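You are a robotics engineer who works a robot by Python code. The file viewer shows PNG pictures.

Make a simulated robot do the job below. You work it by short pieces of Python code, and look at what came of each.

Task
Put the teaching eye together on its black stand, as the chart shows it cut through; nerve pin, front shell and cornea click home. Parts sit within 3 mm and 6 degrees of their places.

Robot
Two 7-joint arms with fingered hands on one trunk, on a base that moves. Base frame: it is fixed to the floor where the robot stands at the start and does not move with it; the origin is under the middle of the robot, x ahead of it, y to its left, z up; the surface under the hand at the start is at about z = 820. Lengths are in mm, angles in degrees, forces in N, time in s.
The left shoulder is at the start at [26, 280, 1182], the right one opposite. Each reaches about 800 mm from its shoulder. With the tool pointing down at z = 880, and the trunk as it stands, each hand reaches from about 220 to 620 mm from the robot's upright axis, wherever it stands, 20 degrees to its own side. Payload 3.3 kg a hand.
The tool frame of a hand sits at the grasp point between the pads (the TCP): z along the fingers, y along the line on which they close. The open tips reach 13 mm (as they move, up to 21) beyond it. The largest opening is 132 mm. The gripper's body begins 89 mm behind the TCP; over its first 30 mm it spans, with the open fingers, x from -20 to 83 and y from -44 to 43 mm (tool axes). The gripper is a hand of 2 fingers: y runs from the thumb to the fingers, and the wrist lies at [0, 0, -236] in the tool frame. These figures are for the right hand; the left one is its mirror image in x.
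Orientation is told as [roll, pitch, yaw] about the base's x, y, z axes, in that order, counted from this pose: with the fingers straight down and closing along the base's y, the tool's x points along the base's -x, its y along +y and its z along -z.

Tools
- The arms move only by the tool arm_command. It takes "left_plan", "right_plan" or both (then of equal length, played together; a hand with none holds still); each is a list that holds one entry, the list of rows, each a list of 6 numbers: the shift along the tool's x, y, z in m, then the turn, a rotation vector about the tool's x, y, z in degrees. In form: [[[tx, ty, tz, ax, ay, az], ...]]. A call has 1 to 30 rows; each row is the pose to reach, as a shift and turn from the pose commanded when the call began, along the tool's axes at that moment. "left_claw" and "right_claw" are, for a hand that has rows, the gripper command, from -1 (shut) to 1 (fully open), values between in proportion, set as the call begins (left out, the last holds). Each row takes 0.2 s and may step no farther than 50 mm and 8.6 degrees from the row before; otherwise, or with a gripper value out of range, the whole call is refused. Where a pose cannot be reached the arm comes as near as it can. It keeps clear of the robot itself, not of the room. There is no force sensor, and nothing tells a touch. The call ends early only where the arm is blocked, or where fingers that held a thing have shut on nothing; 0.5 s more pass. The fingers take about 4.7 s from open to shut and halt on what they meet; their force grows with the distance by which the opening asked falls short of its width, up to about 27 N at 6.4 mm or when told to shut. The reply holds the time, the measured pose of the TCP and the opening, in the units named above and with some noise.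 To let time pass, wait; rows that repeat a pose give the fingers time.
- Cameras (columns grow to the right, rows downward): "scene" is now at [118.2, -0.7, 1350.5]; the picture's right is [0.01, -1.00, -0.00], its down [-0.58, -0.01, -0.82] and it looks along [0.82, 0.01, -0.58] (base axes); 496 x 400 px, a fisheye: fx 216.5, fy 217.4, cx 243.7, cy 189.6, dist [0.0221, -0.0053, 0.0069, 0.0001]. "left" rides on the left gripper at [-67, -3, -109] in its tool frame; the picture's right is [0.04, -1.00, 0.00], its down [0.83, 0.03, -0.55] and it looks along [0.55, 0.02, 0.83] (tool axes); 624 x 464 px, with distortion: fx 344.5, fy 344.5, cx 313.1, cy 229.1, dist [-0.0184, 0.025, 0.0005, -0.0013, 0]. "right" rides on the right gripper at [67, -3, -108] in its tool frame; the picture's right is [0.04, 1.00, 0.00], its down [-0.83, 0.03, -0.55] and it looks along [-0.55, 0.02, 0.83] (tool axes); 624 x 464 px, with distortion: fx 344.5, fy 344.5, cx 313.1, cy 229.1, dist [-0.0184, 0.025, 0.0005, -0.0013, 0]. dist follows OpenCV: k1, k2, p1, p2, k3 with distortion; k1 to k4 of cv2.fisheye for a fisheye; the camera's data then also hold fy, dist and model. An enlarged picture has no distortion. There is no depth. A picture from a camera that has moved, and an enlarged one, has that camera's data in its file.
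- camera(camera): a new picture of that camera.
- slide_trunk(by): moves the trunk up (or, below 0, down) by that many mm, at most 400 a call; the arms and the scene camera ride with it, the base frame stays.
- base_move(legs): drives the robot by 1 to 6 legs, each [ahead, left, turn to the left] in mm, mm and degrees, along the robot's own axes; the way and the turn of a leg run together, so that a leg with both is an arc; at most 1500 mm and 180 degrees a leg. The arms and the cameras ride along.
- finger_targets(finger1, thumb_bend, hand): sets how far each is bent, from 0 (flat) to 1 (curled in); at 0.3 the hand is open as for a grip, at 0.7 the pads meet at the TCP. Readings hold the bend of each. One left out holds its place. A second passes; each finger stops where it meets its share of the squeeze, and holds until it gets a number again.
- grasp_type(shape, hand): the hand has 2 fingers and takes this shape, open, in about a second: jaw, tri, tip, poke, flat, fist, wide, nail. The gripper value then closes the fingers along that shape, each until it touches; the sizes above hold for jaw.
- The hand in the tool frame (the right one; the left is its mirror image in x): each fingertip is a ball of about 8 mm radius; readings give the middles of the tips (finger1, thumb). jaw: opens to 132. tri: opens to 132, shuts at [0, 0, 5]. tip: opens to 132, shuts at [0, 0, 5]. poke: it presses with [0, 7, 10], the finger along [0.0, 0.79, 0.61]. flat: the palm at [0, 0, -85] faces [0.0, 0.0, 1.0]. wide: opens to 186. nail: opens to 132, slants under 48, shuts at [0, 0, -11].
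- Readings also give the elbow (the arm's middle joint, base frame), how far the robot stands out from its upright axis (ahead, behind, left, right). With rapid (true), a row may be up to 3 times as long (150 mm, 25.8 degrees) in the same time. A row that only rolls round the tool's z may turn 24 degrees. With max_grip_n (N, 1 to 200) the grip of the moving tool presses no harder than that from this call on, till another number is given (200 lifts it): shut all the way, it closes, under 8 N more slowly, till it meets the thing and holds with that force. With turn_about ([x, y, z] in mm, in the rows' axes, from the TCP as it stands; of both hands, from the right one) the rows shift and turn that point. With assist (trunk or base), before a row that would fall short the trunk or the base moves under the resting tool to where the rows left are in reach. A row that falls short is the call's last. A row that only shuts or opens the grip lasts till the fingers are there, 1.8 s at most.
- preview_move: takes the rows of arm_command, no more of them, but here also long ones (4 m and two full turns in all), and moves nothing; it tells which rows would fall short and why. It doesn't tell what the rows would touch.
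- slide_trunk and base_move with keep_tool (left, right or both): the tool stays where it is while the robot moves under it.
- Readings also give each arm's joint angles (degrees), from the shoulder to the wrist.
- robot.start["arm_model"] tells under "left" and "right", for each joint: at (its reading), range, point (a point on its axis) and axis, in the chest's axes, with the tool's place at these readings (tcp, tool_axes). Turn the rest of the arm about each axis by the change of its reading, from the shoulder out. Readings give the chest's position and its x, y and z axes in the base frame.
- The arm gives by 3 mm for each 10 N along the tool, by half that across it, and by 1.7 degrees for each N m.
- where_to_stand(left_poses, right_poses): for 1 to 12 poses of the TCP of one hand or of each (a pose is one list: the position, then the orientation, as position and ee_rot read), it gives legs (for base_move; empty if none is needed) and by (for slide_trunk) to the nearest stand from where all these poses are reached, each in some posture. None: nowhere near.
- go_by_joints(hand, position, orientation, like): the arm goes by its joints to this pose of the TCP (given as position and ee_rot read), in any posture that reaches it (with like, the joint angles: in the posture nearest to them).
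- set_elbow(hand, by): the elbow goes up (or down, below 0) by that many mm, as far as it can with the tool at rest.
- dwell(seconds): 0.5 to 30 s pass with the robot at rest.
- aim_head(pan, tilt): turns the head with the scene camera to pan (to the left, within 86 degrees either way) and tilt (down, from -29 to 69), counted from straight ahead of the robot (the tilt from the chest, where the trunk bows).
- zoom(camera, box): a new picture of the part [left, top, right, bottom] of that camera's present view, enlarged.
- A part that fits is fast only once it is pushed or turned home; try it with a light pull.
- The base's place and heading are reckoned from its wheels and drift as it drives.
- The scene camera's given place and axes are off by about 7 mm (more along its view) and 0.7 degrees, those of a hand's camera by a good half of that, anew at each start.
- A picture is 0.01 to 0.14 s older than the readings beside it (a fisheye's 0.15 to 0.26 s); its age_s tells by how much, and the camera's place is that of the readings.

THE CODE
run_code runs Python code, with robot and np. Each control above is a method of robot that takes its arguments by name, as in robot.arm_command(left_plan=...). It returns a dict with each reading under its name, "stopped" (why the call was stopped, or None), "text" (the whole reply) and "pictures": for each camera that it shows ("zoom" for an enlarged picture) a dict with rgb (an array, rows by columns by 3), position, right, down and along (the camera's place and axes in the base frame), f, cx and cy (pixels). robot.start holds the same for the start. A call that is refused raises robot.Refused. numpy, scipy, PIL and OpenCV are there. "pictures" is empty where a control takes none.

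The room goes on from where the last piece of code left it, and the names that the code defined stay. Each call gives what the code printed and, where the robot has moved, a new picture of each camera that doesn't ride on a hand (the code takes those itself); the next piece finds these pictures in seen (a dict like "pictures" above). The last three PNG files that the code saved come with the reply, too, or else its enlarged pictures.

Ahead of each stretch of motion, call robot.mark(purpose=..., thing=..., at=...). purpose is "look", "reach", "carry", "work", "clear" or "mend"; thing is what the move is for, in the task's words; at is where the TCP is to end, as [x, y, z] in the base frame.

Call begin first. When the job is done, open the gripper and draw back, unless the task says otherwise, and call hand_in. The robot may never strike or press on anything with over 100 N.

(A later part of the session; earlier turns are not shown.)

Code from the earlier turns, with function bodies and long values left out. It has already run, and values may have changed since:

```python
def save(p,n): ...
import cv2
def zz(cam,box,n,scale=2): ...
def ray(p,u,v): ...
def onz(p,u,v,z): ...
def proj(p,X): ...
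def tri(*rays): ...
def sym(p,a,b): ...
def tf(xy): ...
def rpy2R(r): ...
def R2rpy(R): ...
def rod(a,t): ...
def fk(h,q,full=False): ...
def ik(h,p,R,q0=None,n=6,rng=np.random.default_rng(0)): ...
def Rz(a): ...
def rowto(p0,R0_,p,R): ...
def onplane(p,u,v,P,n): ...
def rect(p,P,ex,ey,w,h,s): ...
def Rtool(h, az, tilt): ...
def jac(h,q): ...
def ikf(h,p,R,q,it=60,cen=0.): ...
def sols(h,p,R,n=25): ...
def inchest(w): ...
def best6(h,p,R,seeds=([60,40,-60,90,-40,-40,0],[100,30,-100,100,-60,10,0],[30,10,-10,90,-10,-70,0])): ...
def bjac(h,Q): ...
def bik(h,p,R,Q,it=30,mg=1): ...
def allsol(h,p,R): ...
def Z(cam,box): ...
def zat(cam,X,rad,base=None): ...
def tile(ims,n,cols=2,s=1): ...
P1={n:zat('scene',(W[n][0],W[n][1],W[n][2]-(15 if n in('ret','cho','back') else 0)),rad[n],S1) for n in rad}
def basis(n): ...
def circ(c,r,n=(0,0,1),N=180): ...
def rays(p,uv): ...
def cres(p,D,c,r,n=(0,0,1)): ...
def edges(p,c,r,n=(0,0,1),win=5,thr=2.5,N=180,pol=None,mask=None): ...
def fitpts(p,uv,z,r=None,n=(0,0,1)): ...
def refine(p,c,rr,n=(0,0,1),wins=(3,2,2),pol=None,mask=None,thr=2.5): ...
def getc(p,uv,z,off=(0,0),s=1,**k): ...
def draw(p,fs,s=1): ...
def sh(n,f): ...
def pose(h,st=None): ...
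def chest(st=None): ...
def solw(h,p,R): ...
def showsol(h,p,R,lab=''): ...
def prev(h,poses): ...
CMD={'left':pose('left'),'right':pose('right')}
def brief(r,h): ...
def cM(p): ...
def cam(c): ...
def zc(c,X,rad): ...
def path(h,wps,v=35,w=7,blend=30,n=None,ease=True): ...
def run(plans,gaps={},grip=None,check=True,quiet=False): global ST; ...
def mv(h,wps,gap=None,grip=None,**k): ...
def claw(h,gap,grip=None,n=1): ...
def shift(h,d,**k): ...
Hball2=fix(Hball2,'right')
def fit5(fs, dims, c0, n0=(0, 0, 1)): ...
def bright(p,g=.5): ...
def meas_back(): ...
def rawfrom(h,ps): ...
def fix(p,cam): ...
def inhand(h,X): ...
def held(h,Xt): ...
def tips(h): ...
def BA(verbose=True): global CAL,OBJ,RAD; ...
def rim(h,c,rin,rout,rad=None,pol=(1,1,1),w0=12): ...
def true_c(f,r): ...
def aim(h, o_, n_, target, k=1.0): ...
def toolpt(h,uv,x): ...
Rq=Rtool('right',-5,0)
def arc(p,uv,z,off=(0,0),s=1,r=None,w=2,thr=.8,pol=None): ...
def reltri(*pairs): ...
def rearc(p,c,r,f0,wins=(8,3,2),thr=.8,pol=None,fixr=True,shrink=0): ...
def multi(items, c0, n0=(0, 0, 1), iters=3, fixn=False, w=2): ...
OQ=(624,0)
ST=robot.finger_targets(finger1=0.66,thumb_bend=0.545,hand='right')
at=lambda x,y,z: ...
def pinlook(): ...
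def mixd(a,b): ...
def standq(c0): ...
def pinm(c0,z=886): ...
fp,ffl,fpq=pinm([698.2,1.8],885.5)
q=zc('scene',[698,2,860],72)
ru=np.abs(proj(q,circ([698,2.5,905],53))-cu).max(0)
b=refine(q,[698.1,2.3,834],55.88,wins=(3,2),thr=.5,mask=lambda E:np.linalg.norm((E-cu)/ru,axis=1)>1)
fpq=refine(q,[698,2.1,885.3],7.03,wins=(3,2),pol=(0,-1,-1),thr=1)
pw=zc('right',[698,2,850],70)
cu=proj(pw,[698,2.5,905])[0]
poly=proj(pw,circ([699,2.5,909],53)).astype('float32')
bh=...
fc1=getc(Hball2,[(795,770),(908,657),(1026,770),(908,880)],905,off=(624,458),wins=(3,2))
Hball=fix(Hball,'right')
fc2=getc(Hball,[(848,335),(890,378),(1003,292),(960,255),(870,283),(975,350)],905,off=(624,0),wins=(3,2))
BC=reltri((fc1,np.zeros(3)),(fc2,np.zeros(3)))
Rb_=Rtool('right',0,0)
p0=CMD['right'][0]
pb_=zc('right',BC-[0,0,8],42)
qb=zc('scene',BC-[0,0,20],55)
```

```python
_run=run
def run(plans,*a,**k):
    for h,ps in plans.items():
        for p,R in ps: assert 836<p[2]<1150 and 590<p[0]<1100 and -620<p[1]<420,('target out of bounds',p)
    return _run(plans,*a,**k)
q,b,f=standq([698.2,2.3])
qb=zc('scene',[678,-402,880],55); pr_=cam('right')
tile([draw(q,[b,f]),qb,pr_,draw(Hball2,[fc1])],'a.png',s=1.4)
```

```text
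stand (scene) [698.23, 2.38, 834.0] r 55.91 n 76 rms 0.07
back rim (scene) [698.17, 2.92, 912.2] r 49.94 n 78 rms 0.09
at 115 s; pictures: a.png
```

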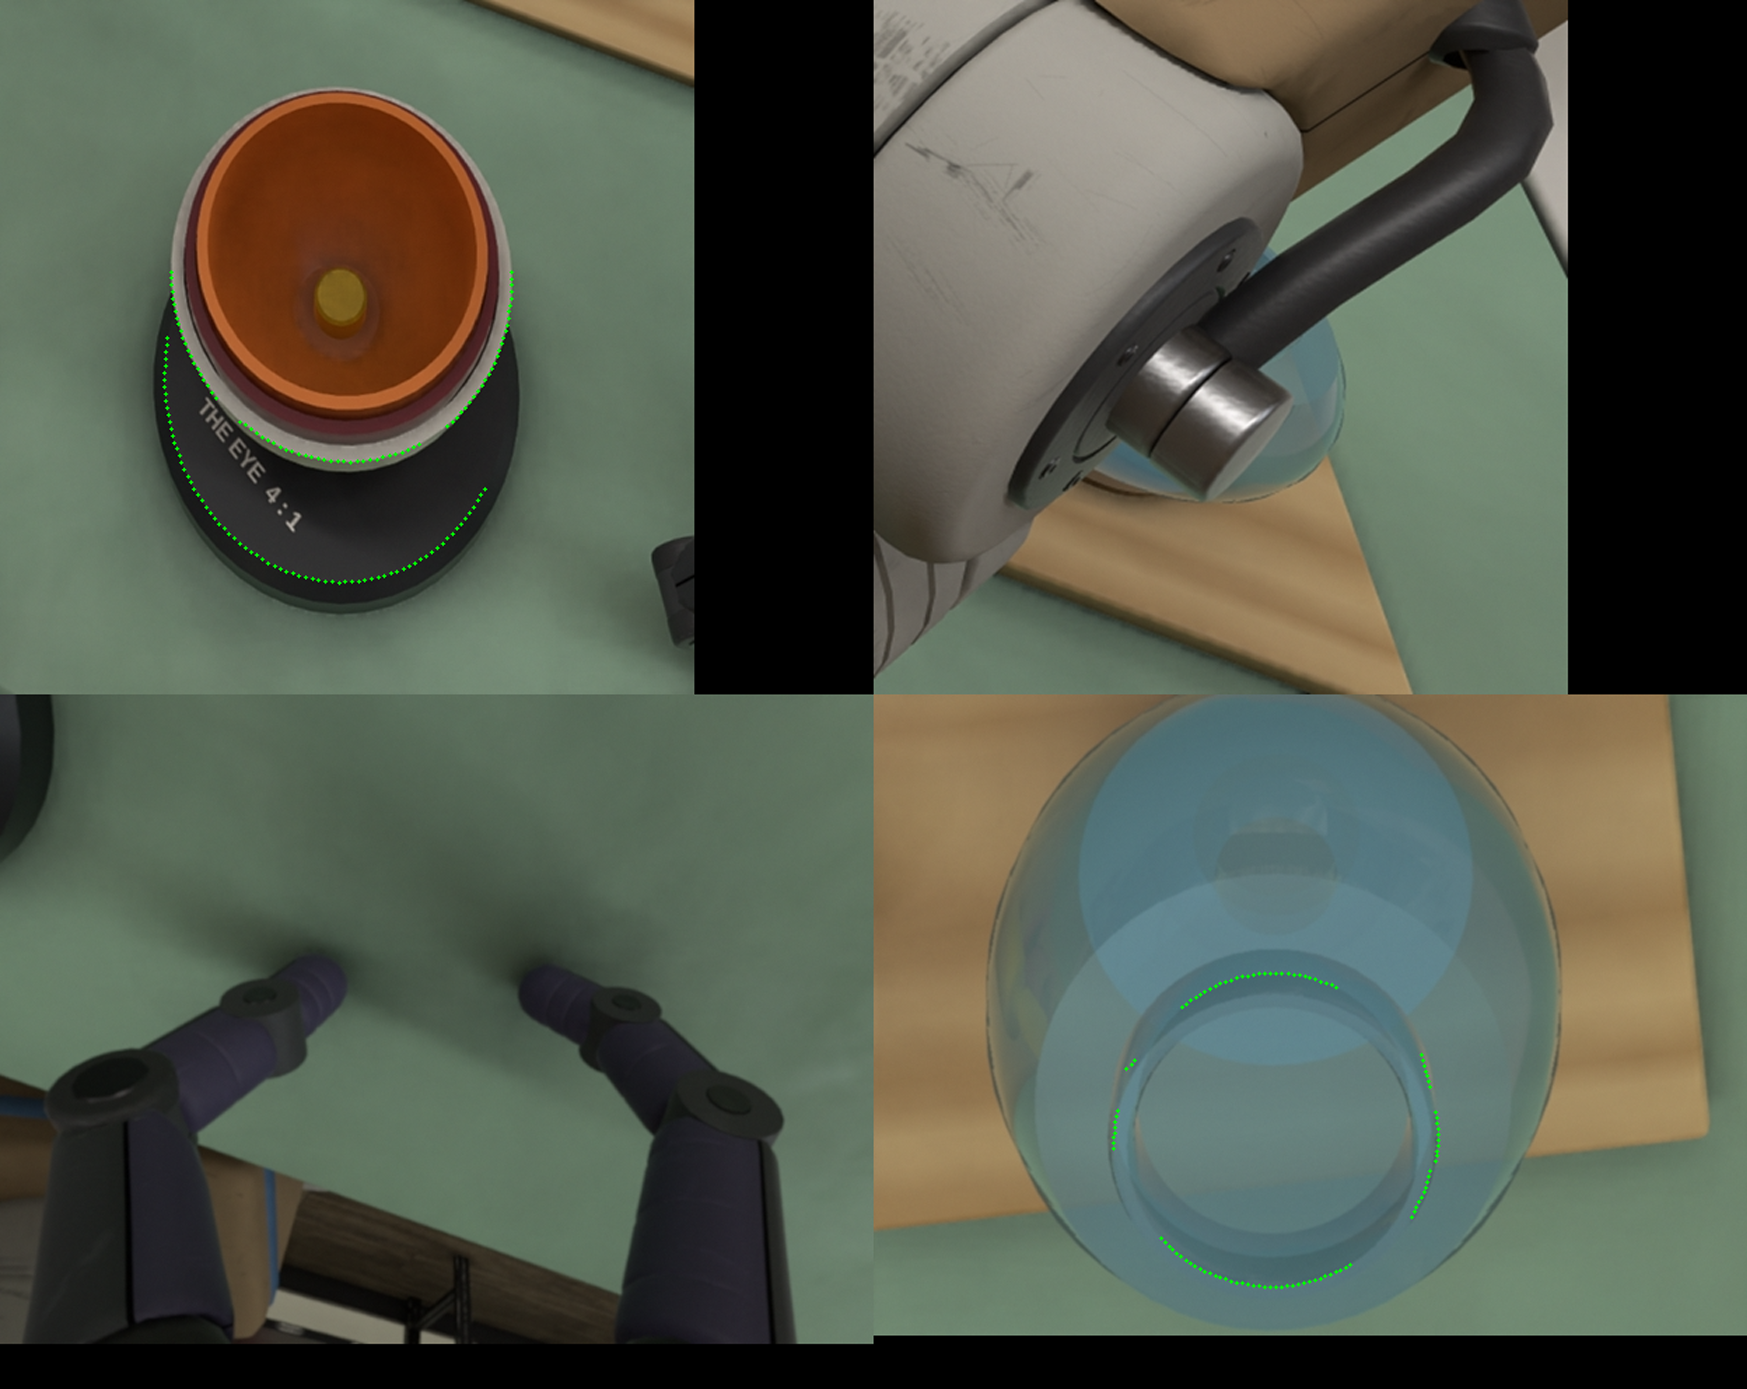

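```python
pb1=fix(dict(P1['ball']),'scene')
fa=arc(Hball2,[(1036,1130),(1045,1040),(1120,930),(1275,873),(1430,930),(1500,1040),(1510,1140)],897,s=1.4,off=(624,496)); sh('flat top',fa)
fa2=arc(Hball2,[(1120,1180),(1160,1240),(1273,1287),(1390,1240),(1430,1180)],905,s=1.4,off=(624,496)); sh('collar top outer',fa2)
fb1=getc(pb1,[(662,140),(685,122),(735,138),(773,190),(748,211),(700,196)],905,off=(496,0),wins=(2,2)); sh('collar scene',fb1)
BC=reltri((fa2,np.zeros(3)),(fb1,np.zeros(3))); print(true_c(fa,29.3))
tile([draw(Hball2,[fa,fa2]),draw(pb1,[fb1])],'a.png',s=1.5)
```

```text
flat top [685.12, -406.99, 897.0] r 28.06 n 96 rms 0.04
collar top outer [686.45, -408.8, 905.0] r 18.57 n 43 rms 0.14
collar scene [677.8, -395.82, 905.0] r 18.80 n 70 rms 0.14
  rel [681.19, -404.91, 895.53] miss [0.18, 0.18]
[ 679.  -402.2  885.5]
at 115 s; pictures: a.png
```

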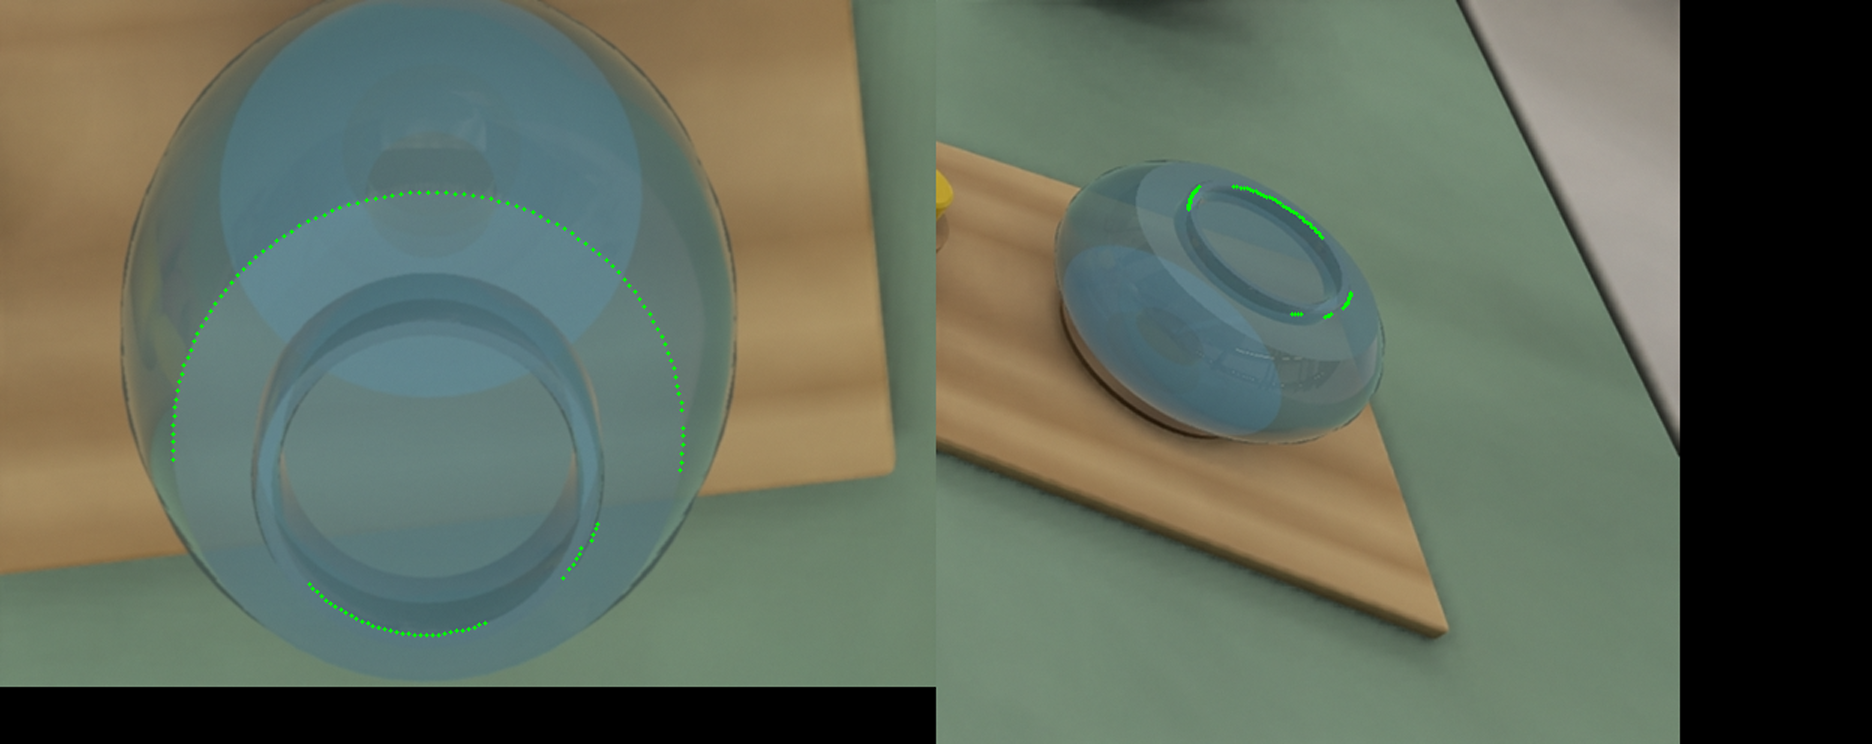

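```python
BC=np.array([681,-404.5,897.]); p0,R_=CMD['right']
robot.mark(purpose='reach',thing='vitreous ball',at=(BC+[0,0,5]).tolist())
mv('right',[(p0+[5,-25,100],R_),(BC+[0,10,58],Rb_),(BC+[0,0,27],Rb_)],gap=52,v=38,blend=[50,20])
pb_=zc('right',BC-[0,0,8],42); qb=zc('scene',BC-[0,0,20],55); print(pb_['rep']-pb_['raw']['position'])
tile([draw(pb_,[(BC,19.3)]),qb],'a.png',s=1.6)
```

```text
t 118.6 stopped: None right [682.0, -404.3, 923.4] [-0.4, 0.0, 180.0] gap 51.5 bend [0.54, 0.54] tips [[0.4, 34.0, 5.2], [0.8, -33.8, 4.2]] 
  q [128.1, 58.2, -130.0, 109.9, -76.0, 14.5, -143.0] chest [417.3, 63.2, 1181.8] [406.6, 66.6, -9.7]
  rows 11 err [1.0, 0.2, -0.6] [0.4, -0.0, 0.0]
[ 1.7 -0.1  1.9]
at 119 s; pictures: scene, a.png
```

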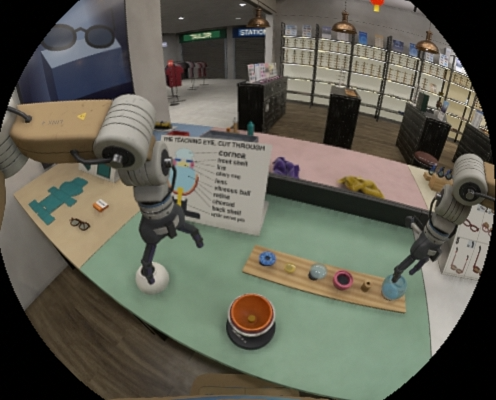

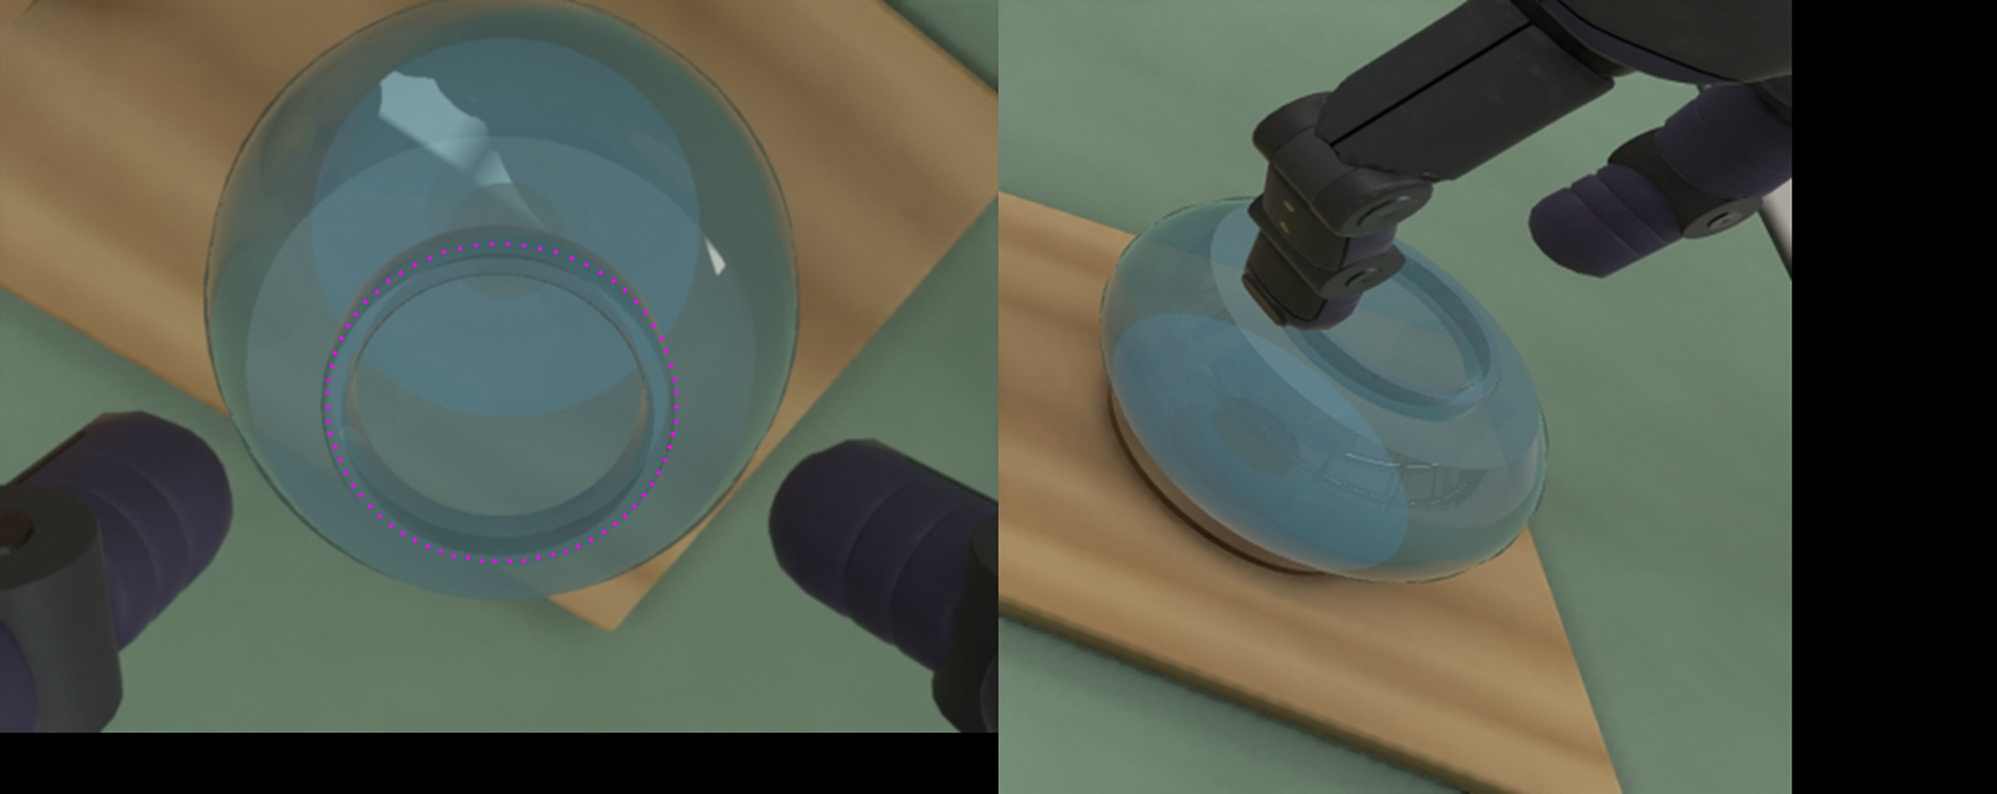

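```python
ff_h=arc(pb_,[(252,425),(247,360),(290,240),(385,160),(510,136),(630,168),(720,255),(755,370)],889,s=1.6); sh('flat hand',ff_h)
ff_q=arc(qb,[(1245,207),(1212,250),(1240,330),(1310,405),(1400,455),(1480,468),(1525,445)],889,s=1.6,off=OQ); sh('flat scene',ff_q)
X1=reltri((ff_h,np.zeros(3)),(ff_q,np.zeros(3))); X2=reltri((ff_h,np.zeros(3)),(ff_q,np.zeros(3)),(fa,np.zeros(3)))
for f_ in (ff_h,ff_q,fa): o=f_['p']['position']; print(f_['r']*np.linalg.norm(X2-o)/np.linalg.norm(f_['c']-o))
cbo=arc(pb_,[(345,315),(410,250),(505,226),(600,252),(660,320)],889,s=1.6); sh('collar bottom outer',cbo)
cbi=arc(pb_,[(365,435),(420,492),(502,516),(585,492),(635,435)],889,s=1.6); sh('collar bottom inner',cbi)
cti=arc(pb_,[(365,345),(420,295),(500,274),(585,297),(635,350)],897,s=1.6); sh('collar top inner',cti)
tile([draw(pb_,[ff_h,cbo,cbi,cti]),draw(qb,[ff_q])],'a.png',s=1.4)
```

```text
flat hand [679.85, -404.15, 889.0] r 29.26 n 85 rms 0.06
flat scene [681.33, -404.64, 889.0] r 28.90 n 95 rms 0.09
  rel [680.72, -403.92, 890.13] miss [0.38, 0.38]
  rel [680.9, -404.0, 889.87] miss [0.6, 0.21, 0.41]
29.029237750839663
28.85021463613055
28.845402388002302
collar bottom outer [679.8, -404.13, 889.0] r 19.80 n 63 rms 0.04
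collar bottom inner [679.95, -404.18, 889.0] r 16.65 n 70 rms 0.03
collar top inner [680.19, -404.16, 897.0] r 16.69 n 51 rms 0.13
at 119 s; pictures: a.png
```

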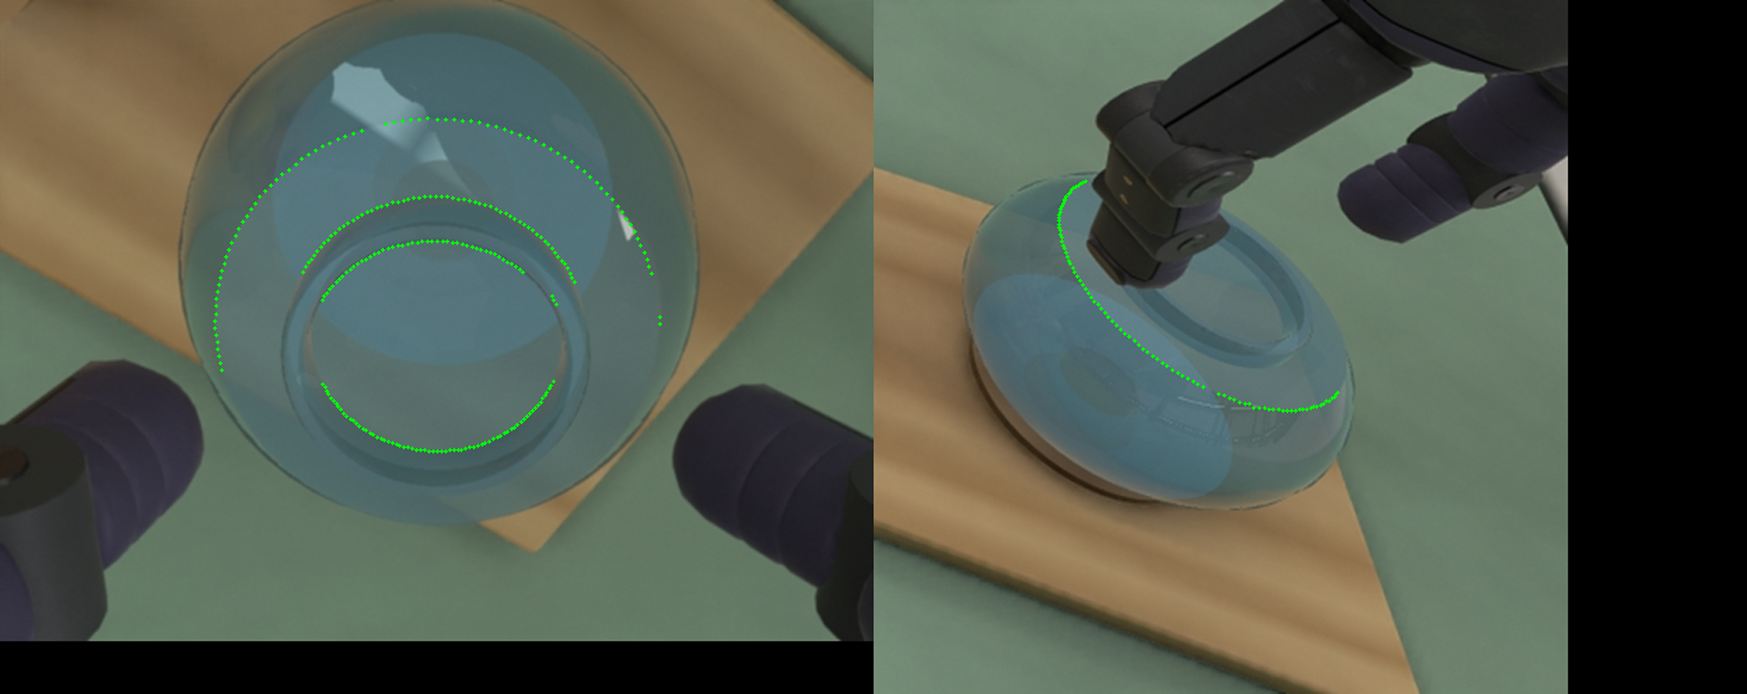

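```python
BF=true_c(ff_h,28.9); print(BF); assert np.linalg.norm(BF-[680.7,-404,890.5])<1.5
mv('right',[(BF+[0,0,7.3+5],Rb_)],v=10)
pb_=zc('right',BF,42); f2=rearc(pb_,BF,28.9,ff_h,wins=(10,4,2),fixr=False,pol=(-1,-1,-1)); sh('flat',f2); print(true_c(f2,28.9),tips('right'))
tile([draw(pb_,[f2]+[(t,8,t-pb_['position']) for t in tips('right')])],'a.png',s=1.6)
```

```text
[ 680.7 -404.1  890.7]
t 119.6 stopped: None right [681.3, -403.1, 902.1] [-0.4, -0.1, 179.9] gap 51.5 bend [0.54, 0.54] tips [[0.4, 34.0, 5.2], [0.8, -33.8, 4.2]] 
  q [124.7, 58.5, -130.5, 109.7, -73.4, 11.8, -143.0] chest [417.3, 63.1, 1181.8] [406.6, 66.6, -9.7]
  rows 4 err [0.63, 1.05, -0.95] [0.4, 0.1, -0.1]
flat [680.71, -403.3, 890.75] r 28.88 n 77 rms 0.06
[ 680.7 -403.3  890.7] [[ 681.1 -438.1  897.8]
 [ 681.5 -370.3  898.8]]
at 120 s; pictures: scene, a.png
```

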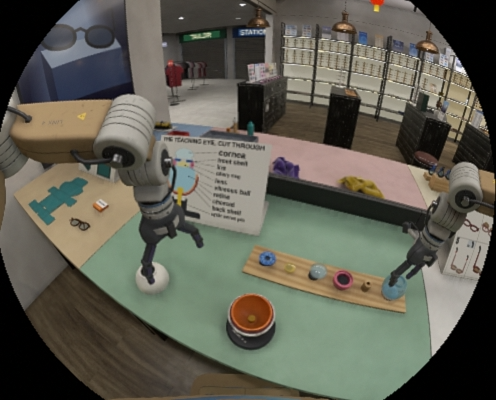

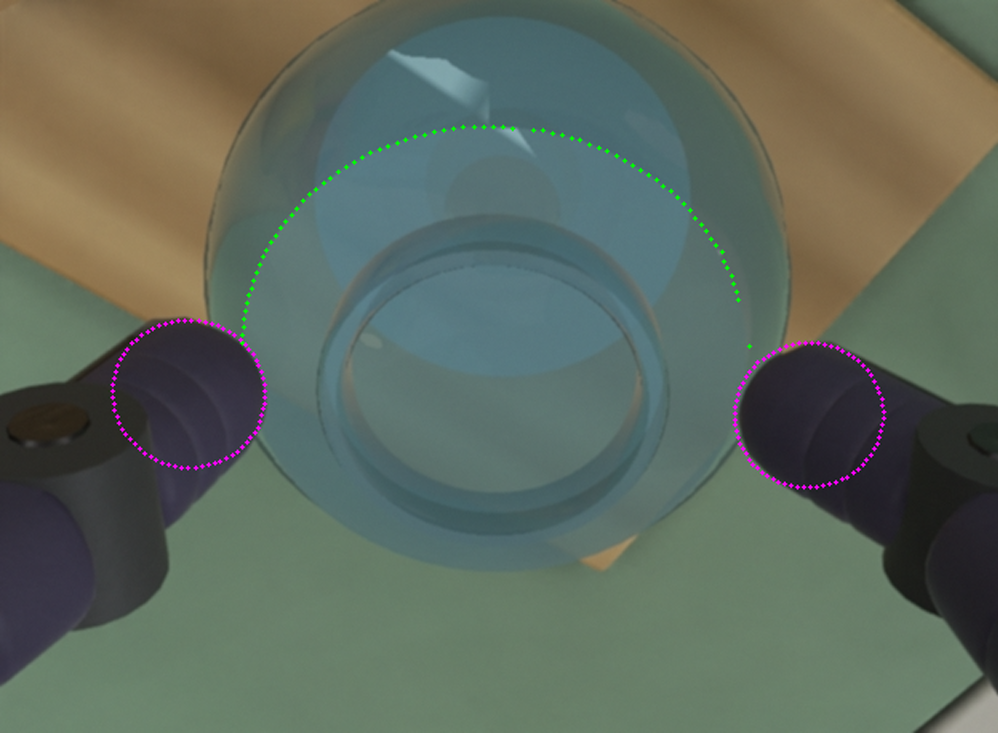

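```python
run({'right':[(CMD['right'][0]+[0,.6,-.6],Rb_)]*5},{'right':0},grip=14)
pb_=zc('right',BF,42); f2=rearc(pb_,f2['c'],28.9,ff_h,wins=(14,4,2),fixr=False,pol=(-1,-1,-1),shrink=.2); sh('flat',f2); c1=true_c(f2,28.9); print(inhand('right',c1)); i1=draw(pb_,[f2])
assert 30<ST['right_finger_gap']<42
robot.mark(purpose='carry',thing='vitreous ball',at=[698.5,2,949])
shift('right',[0,0,8],n=3)
pb_=zc('right',BF+[0,0,8],42); f2=rearc(pb_,c1+[0,0,8],28.9,ff_h,wins=(14,4,2),fixr=False,pol=(-1,-1,-1),shrink=.2); sh('flat',f2); c2=true_c(f2,28.9); print(inhand('right',c2))
qb=zc('scene',BC-[0,0,20],55)
tile([i1,draw(pb_,[f2]),qb],'a.png',s=1.3)
```

```text
t 121.6 stopped: None right [680.6, -404.2, 902.7] [-0.3, 0.0, 180.0] gap 38.9 bend [0.57, 0.59] tips [[0.3, 28.3, 5.5], [0.3, -26.7, 5.0]] 
  q [124.7, 58.5, -130.4, 109.9, -73.5, 11.7, -142.9] chest [417.0, 63.4, 1181.8] [406.6, 66.7, -9.7]
  rows 5 err [-0.07, -0.65, 0.25] [0.3, -0.0, -0.0]
flat [681.66, -403.34, 890.75] r 28.70 n 73 rms 0.05
[ 0.5 -0.2 12.5]
t 122.7 stopped: None right [680.4, -403.4, 910.6] [-0.4, 0.0, 179.9] gap 27.4 bend [0.65, 0.63] tips [[-0.2, 17.3, 2.6], [-0.4, -16.6, 2.5]] 
  q [125.9, 58.7, -130.0, 110.1, -74.6, 12.6, -142.9] chest [417.2, 63.1, 1181.8] [406.6, 66.6, -9.7]
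  rows 3 err [-0.27, 0.15, 0.15] [0.4, -0.0, -0.1]
flat [682.19, -402.1, 897.9] r 29.31 n 21 rms 0.18
[ 2.4 -1.4 10.9]
at 123 s; pictures: scene, a.png
```

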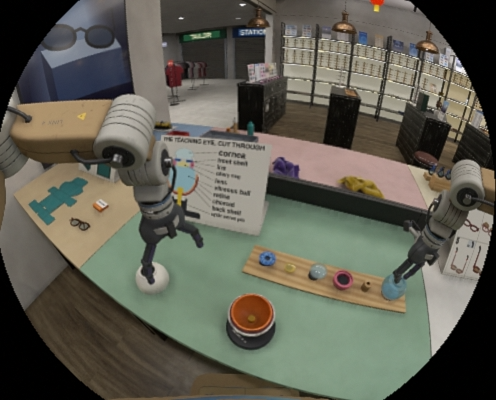

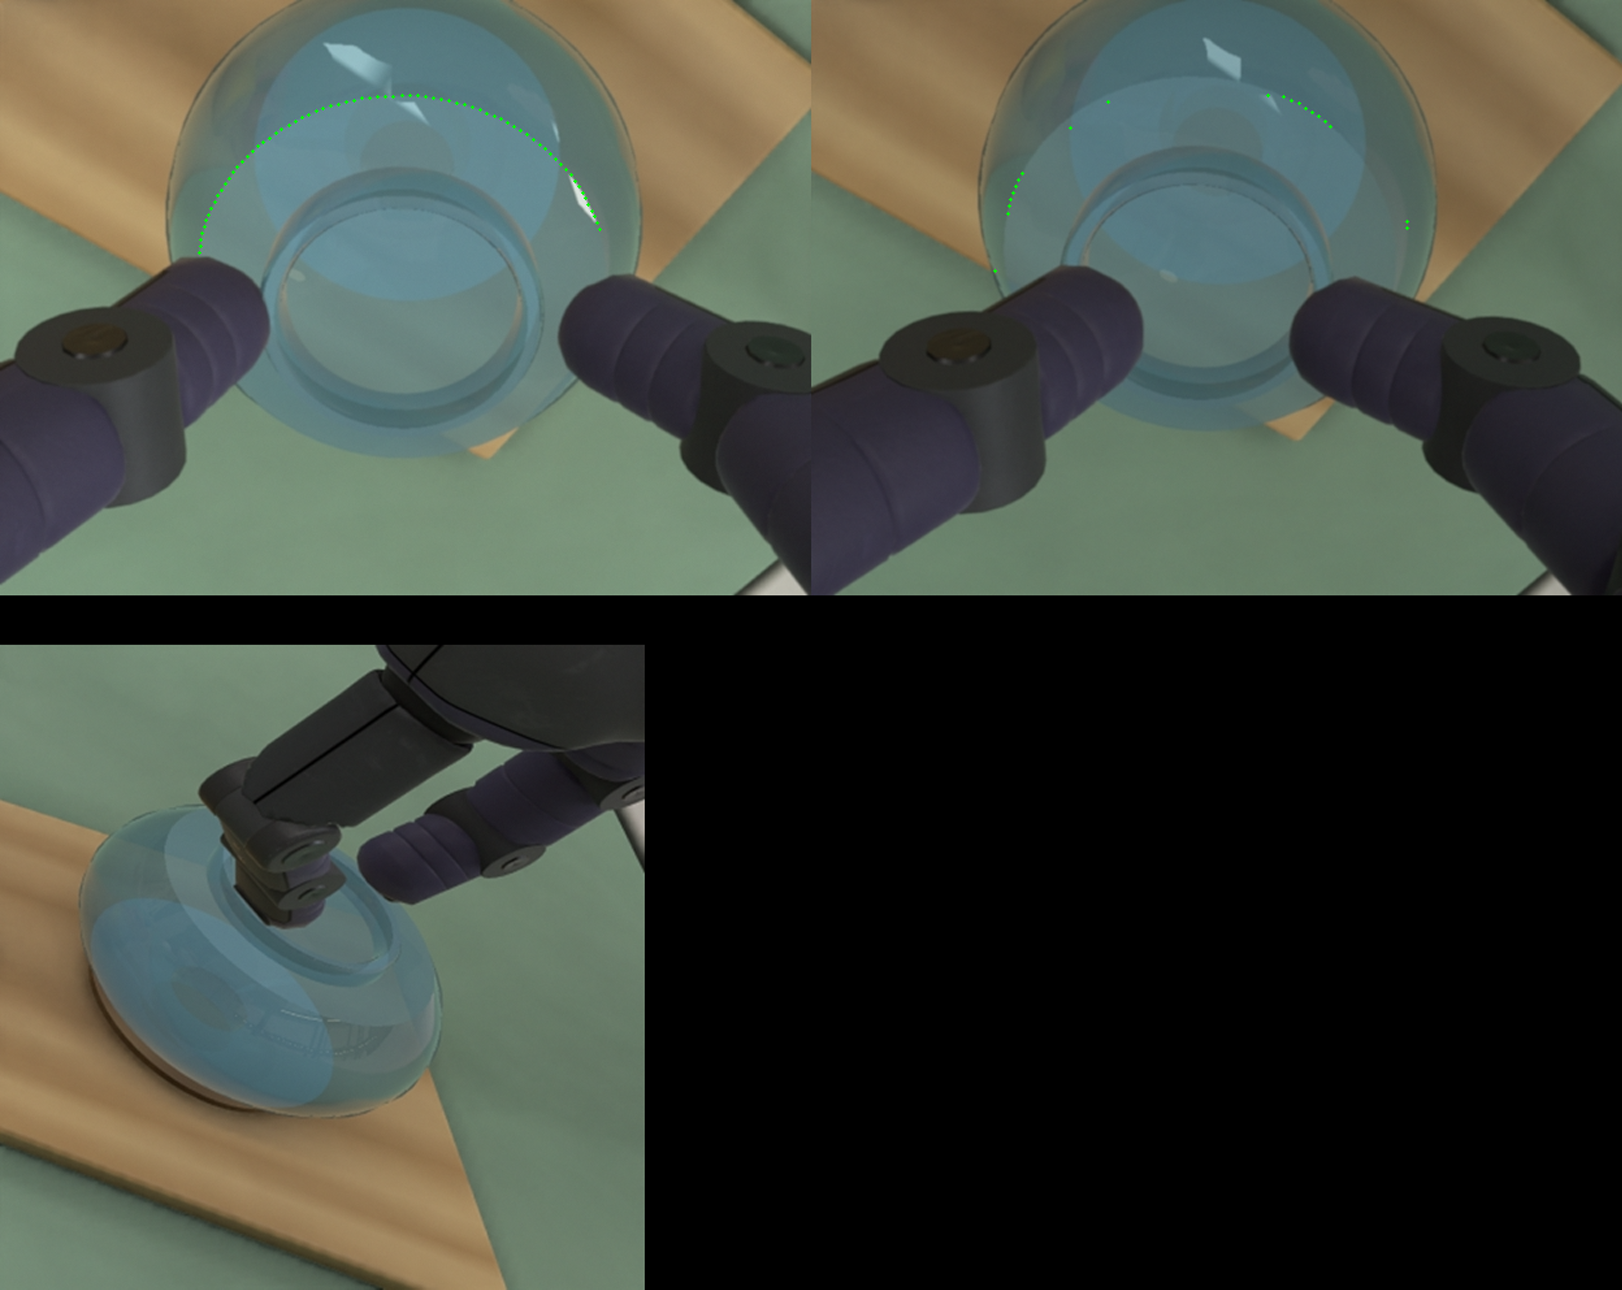

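```python
robot.mark(purpose='mend',thing='vitreous ball',at=[681,-403.5,882])
run({'right':[(CMD['right'][0]+[0,0,d],Rb_) for d in (3,5)]+[(CMD['right'][0]+[0,0,5],Rb_)]*9},{'right':90})
pb_=zc('right',BF-[0,0,15],50); f2=rearc(pb_,[680.7,-403.3,890.7],28.9,ff_h,wins=(14,4,2),fixr=False,pol=(-1,-1,-1)); sh('flat',f2); c2=true_c(f2,28.9); print(c2)
fit5([f2],[(28.9,0)],c2)
qb=zc('scene',BC-[0,0,20],55)
tile([draw(pb_,[f2]),draw(qb,[(X1,28.85)])],'a.png',s=1.5)
```

```text
t 125.2 stopped: None right [680.2, -404.4, 915.2] [-0.4, 0.0, 179.9] gap 88.1 bend [0.43, 0.44] tips [[0.1, 52.7, 4.7], [0.3, -54.0, 5.2]] 
  q [128.2, 58.1, -132.0, 110.3, -74.1, 13.9, -142.7] chest [418.2, 62.5, 1180.8] [406.6, 66.6, -9.7]
  rows 11 err [-0.47, -0.85, -0.25] [0.4, -0.0, -0.1]
flat [681.58, -403.24, 890.7] r 28.79 n 89 rms 0.08
[ 681.3 -403.2  890.2]
  origin [681.44, -403.25, 890.28] lean x,y deg [-0.79, 0.83] rms 0.055
at 125 s; pictures: scene, a.png
```

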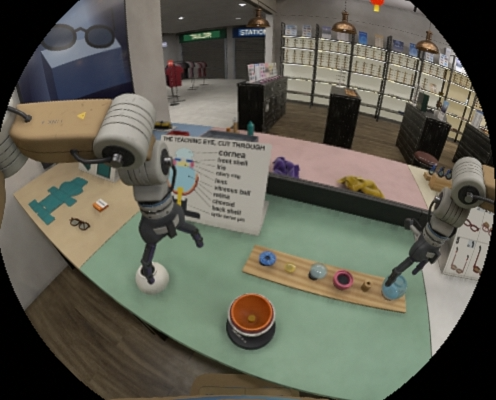

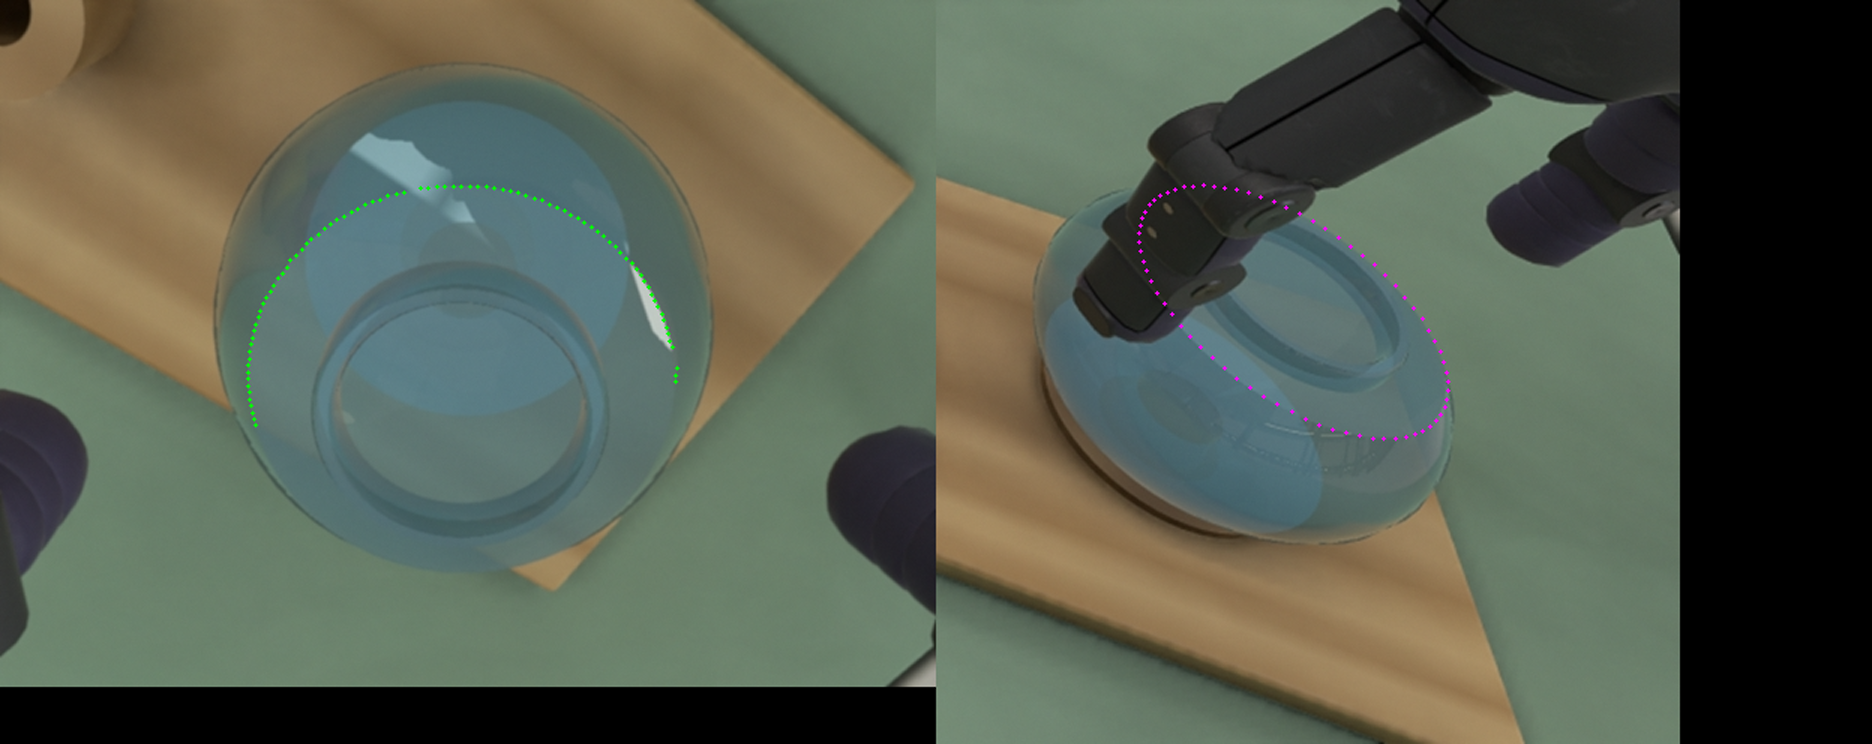

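```python
mv('right',[(np.r_[c2[:2],880.6],Rb_)],v=16)
pb_=zc('right',BF-[0,0,15],56); f2=rearc(pb_,c2,28.9,ff_h,wins=(14,4,2),fixr=False,pol=(-1,-1,-1)); c2=true_c(f2,28.9); d=c2-CMD['right'][0]; print(c2,d)
assert np.linalg.norm(d[:2])<2
if np.linalg.norm(d[:2])>.7: run({'right':[(CMD['right'][0]+np.r_[d[:2],0],Rb_)]*6},{'right':0},grip=13)
else: claw('right',0,grip=13)
pb_=zc('right',BF-[0,0,15],56); f2=rearc(pb_,c2,28.9,ff_h,wins=(14,4,2),fixr=False,pol=(-1,-1,-1)); sh('flat',f2); c2=true_c(f2,28.9); print(inhand('right',c2))
tile([draw(pb_,[f2]+[(t,8,t-pb_['position']) for t in tips('right')])],'a.png',s=1.6)
```

```text
t 126.4 stopped: None right [680.1, -403.2, 881.2] [-0.4, -0.1, 179.9] gap 88.1 bend [0.43, 0.44] tips [[0.1, 52.7, 4.7], [0.3, -54.0, 5.2]] 
  q [122.2, 57.9, -132.6, 109.4, -69.6, 9.7, -142.7] chest [418.3, 62.5, 1180.8] [406.6, 66.6, -9.7]
  rows 4 err [-1.24, 0.04, 0.6] [0.4, 0.1, -0.1]
[ 681.2 -403.7  890. ] [-0.1 -0.4  9.4]
t 128.1 stopped: None right [680.2, -403.5, 881.6] [-0.4, 0.0, 180.0] gap 65.8 bend [0.52, 0.48] tips [[-0.2, 37.8, 5.6], [0.1, -43.8, 4.9]] 
  q [122.3, 58.0, -132.6, 109.4, -69.6, 9.7, -142.7] chest [418.2, 62.4, 1180.8] [406.6, 66.6, -9.7]
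  rows 1 err [-1.14, -0.26, 1.0] [0.4, -0.0, 0.0]
flat [677.26, -400.38, 889.97] r 32.95 n 37 rms 0.19
[  4.6  -2.6 -21.6]
at 128 s; pictures: scene, a.png
```

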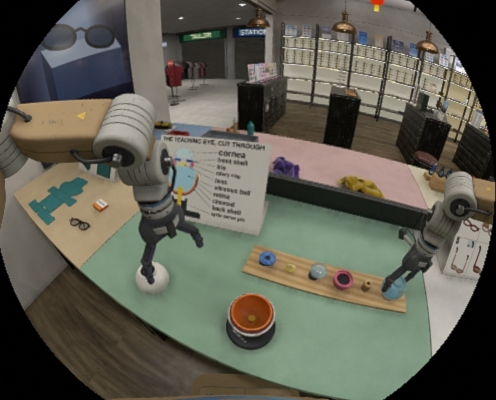

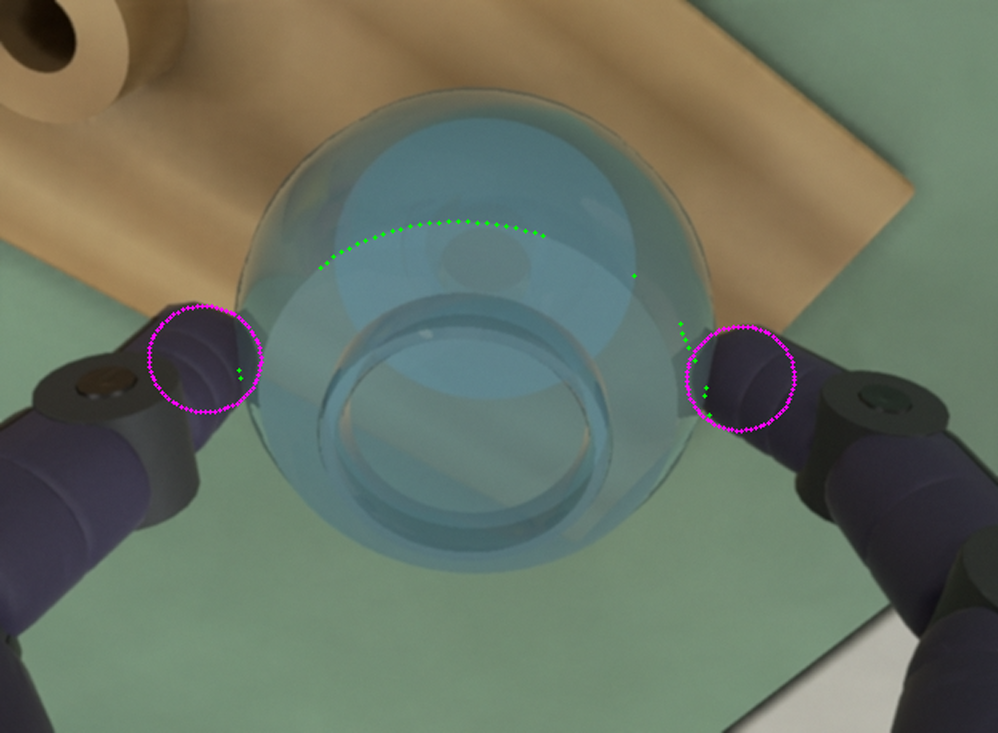

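```python
robot.mark(purpose='carry',thing='vitreous ball',at=[698.5,2,936])
i1=pb_
shift('right',[0,0,8],n=3)
pb_=zc('right',BF-[0,0,7],56); qb=zc('scene',BC-[0,0,15],55)
tile([pb_,qb,mixd(i1,pb_)],'a.png',s=1.5)
```

```text
t 129.2 stopped: None right [681.4, -403.3, 888.1] [-0.4, 0.0, 179.9] gap 65.0 bend [0.52, 0.49] tips [[-0.2, 37.8, 5.6], [-0.2, -44.4, 4.2]] 
  q [123.4, 58.1, -132.2, 109.6, -70.8, 10.5, -142.7] chest [418.4, 62.3, 1180.7] [406.6, 66.7, -9.7]
  rows 3 err [0.06, -0.06, -0.5] [0.4, -0.0, -0.1]
at 129 s; pictures: scene, a.png
```

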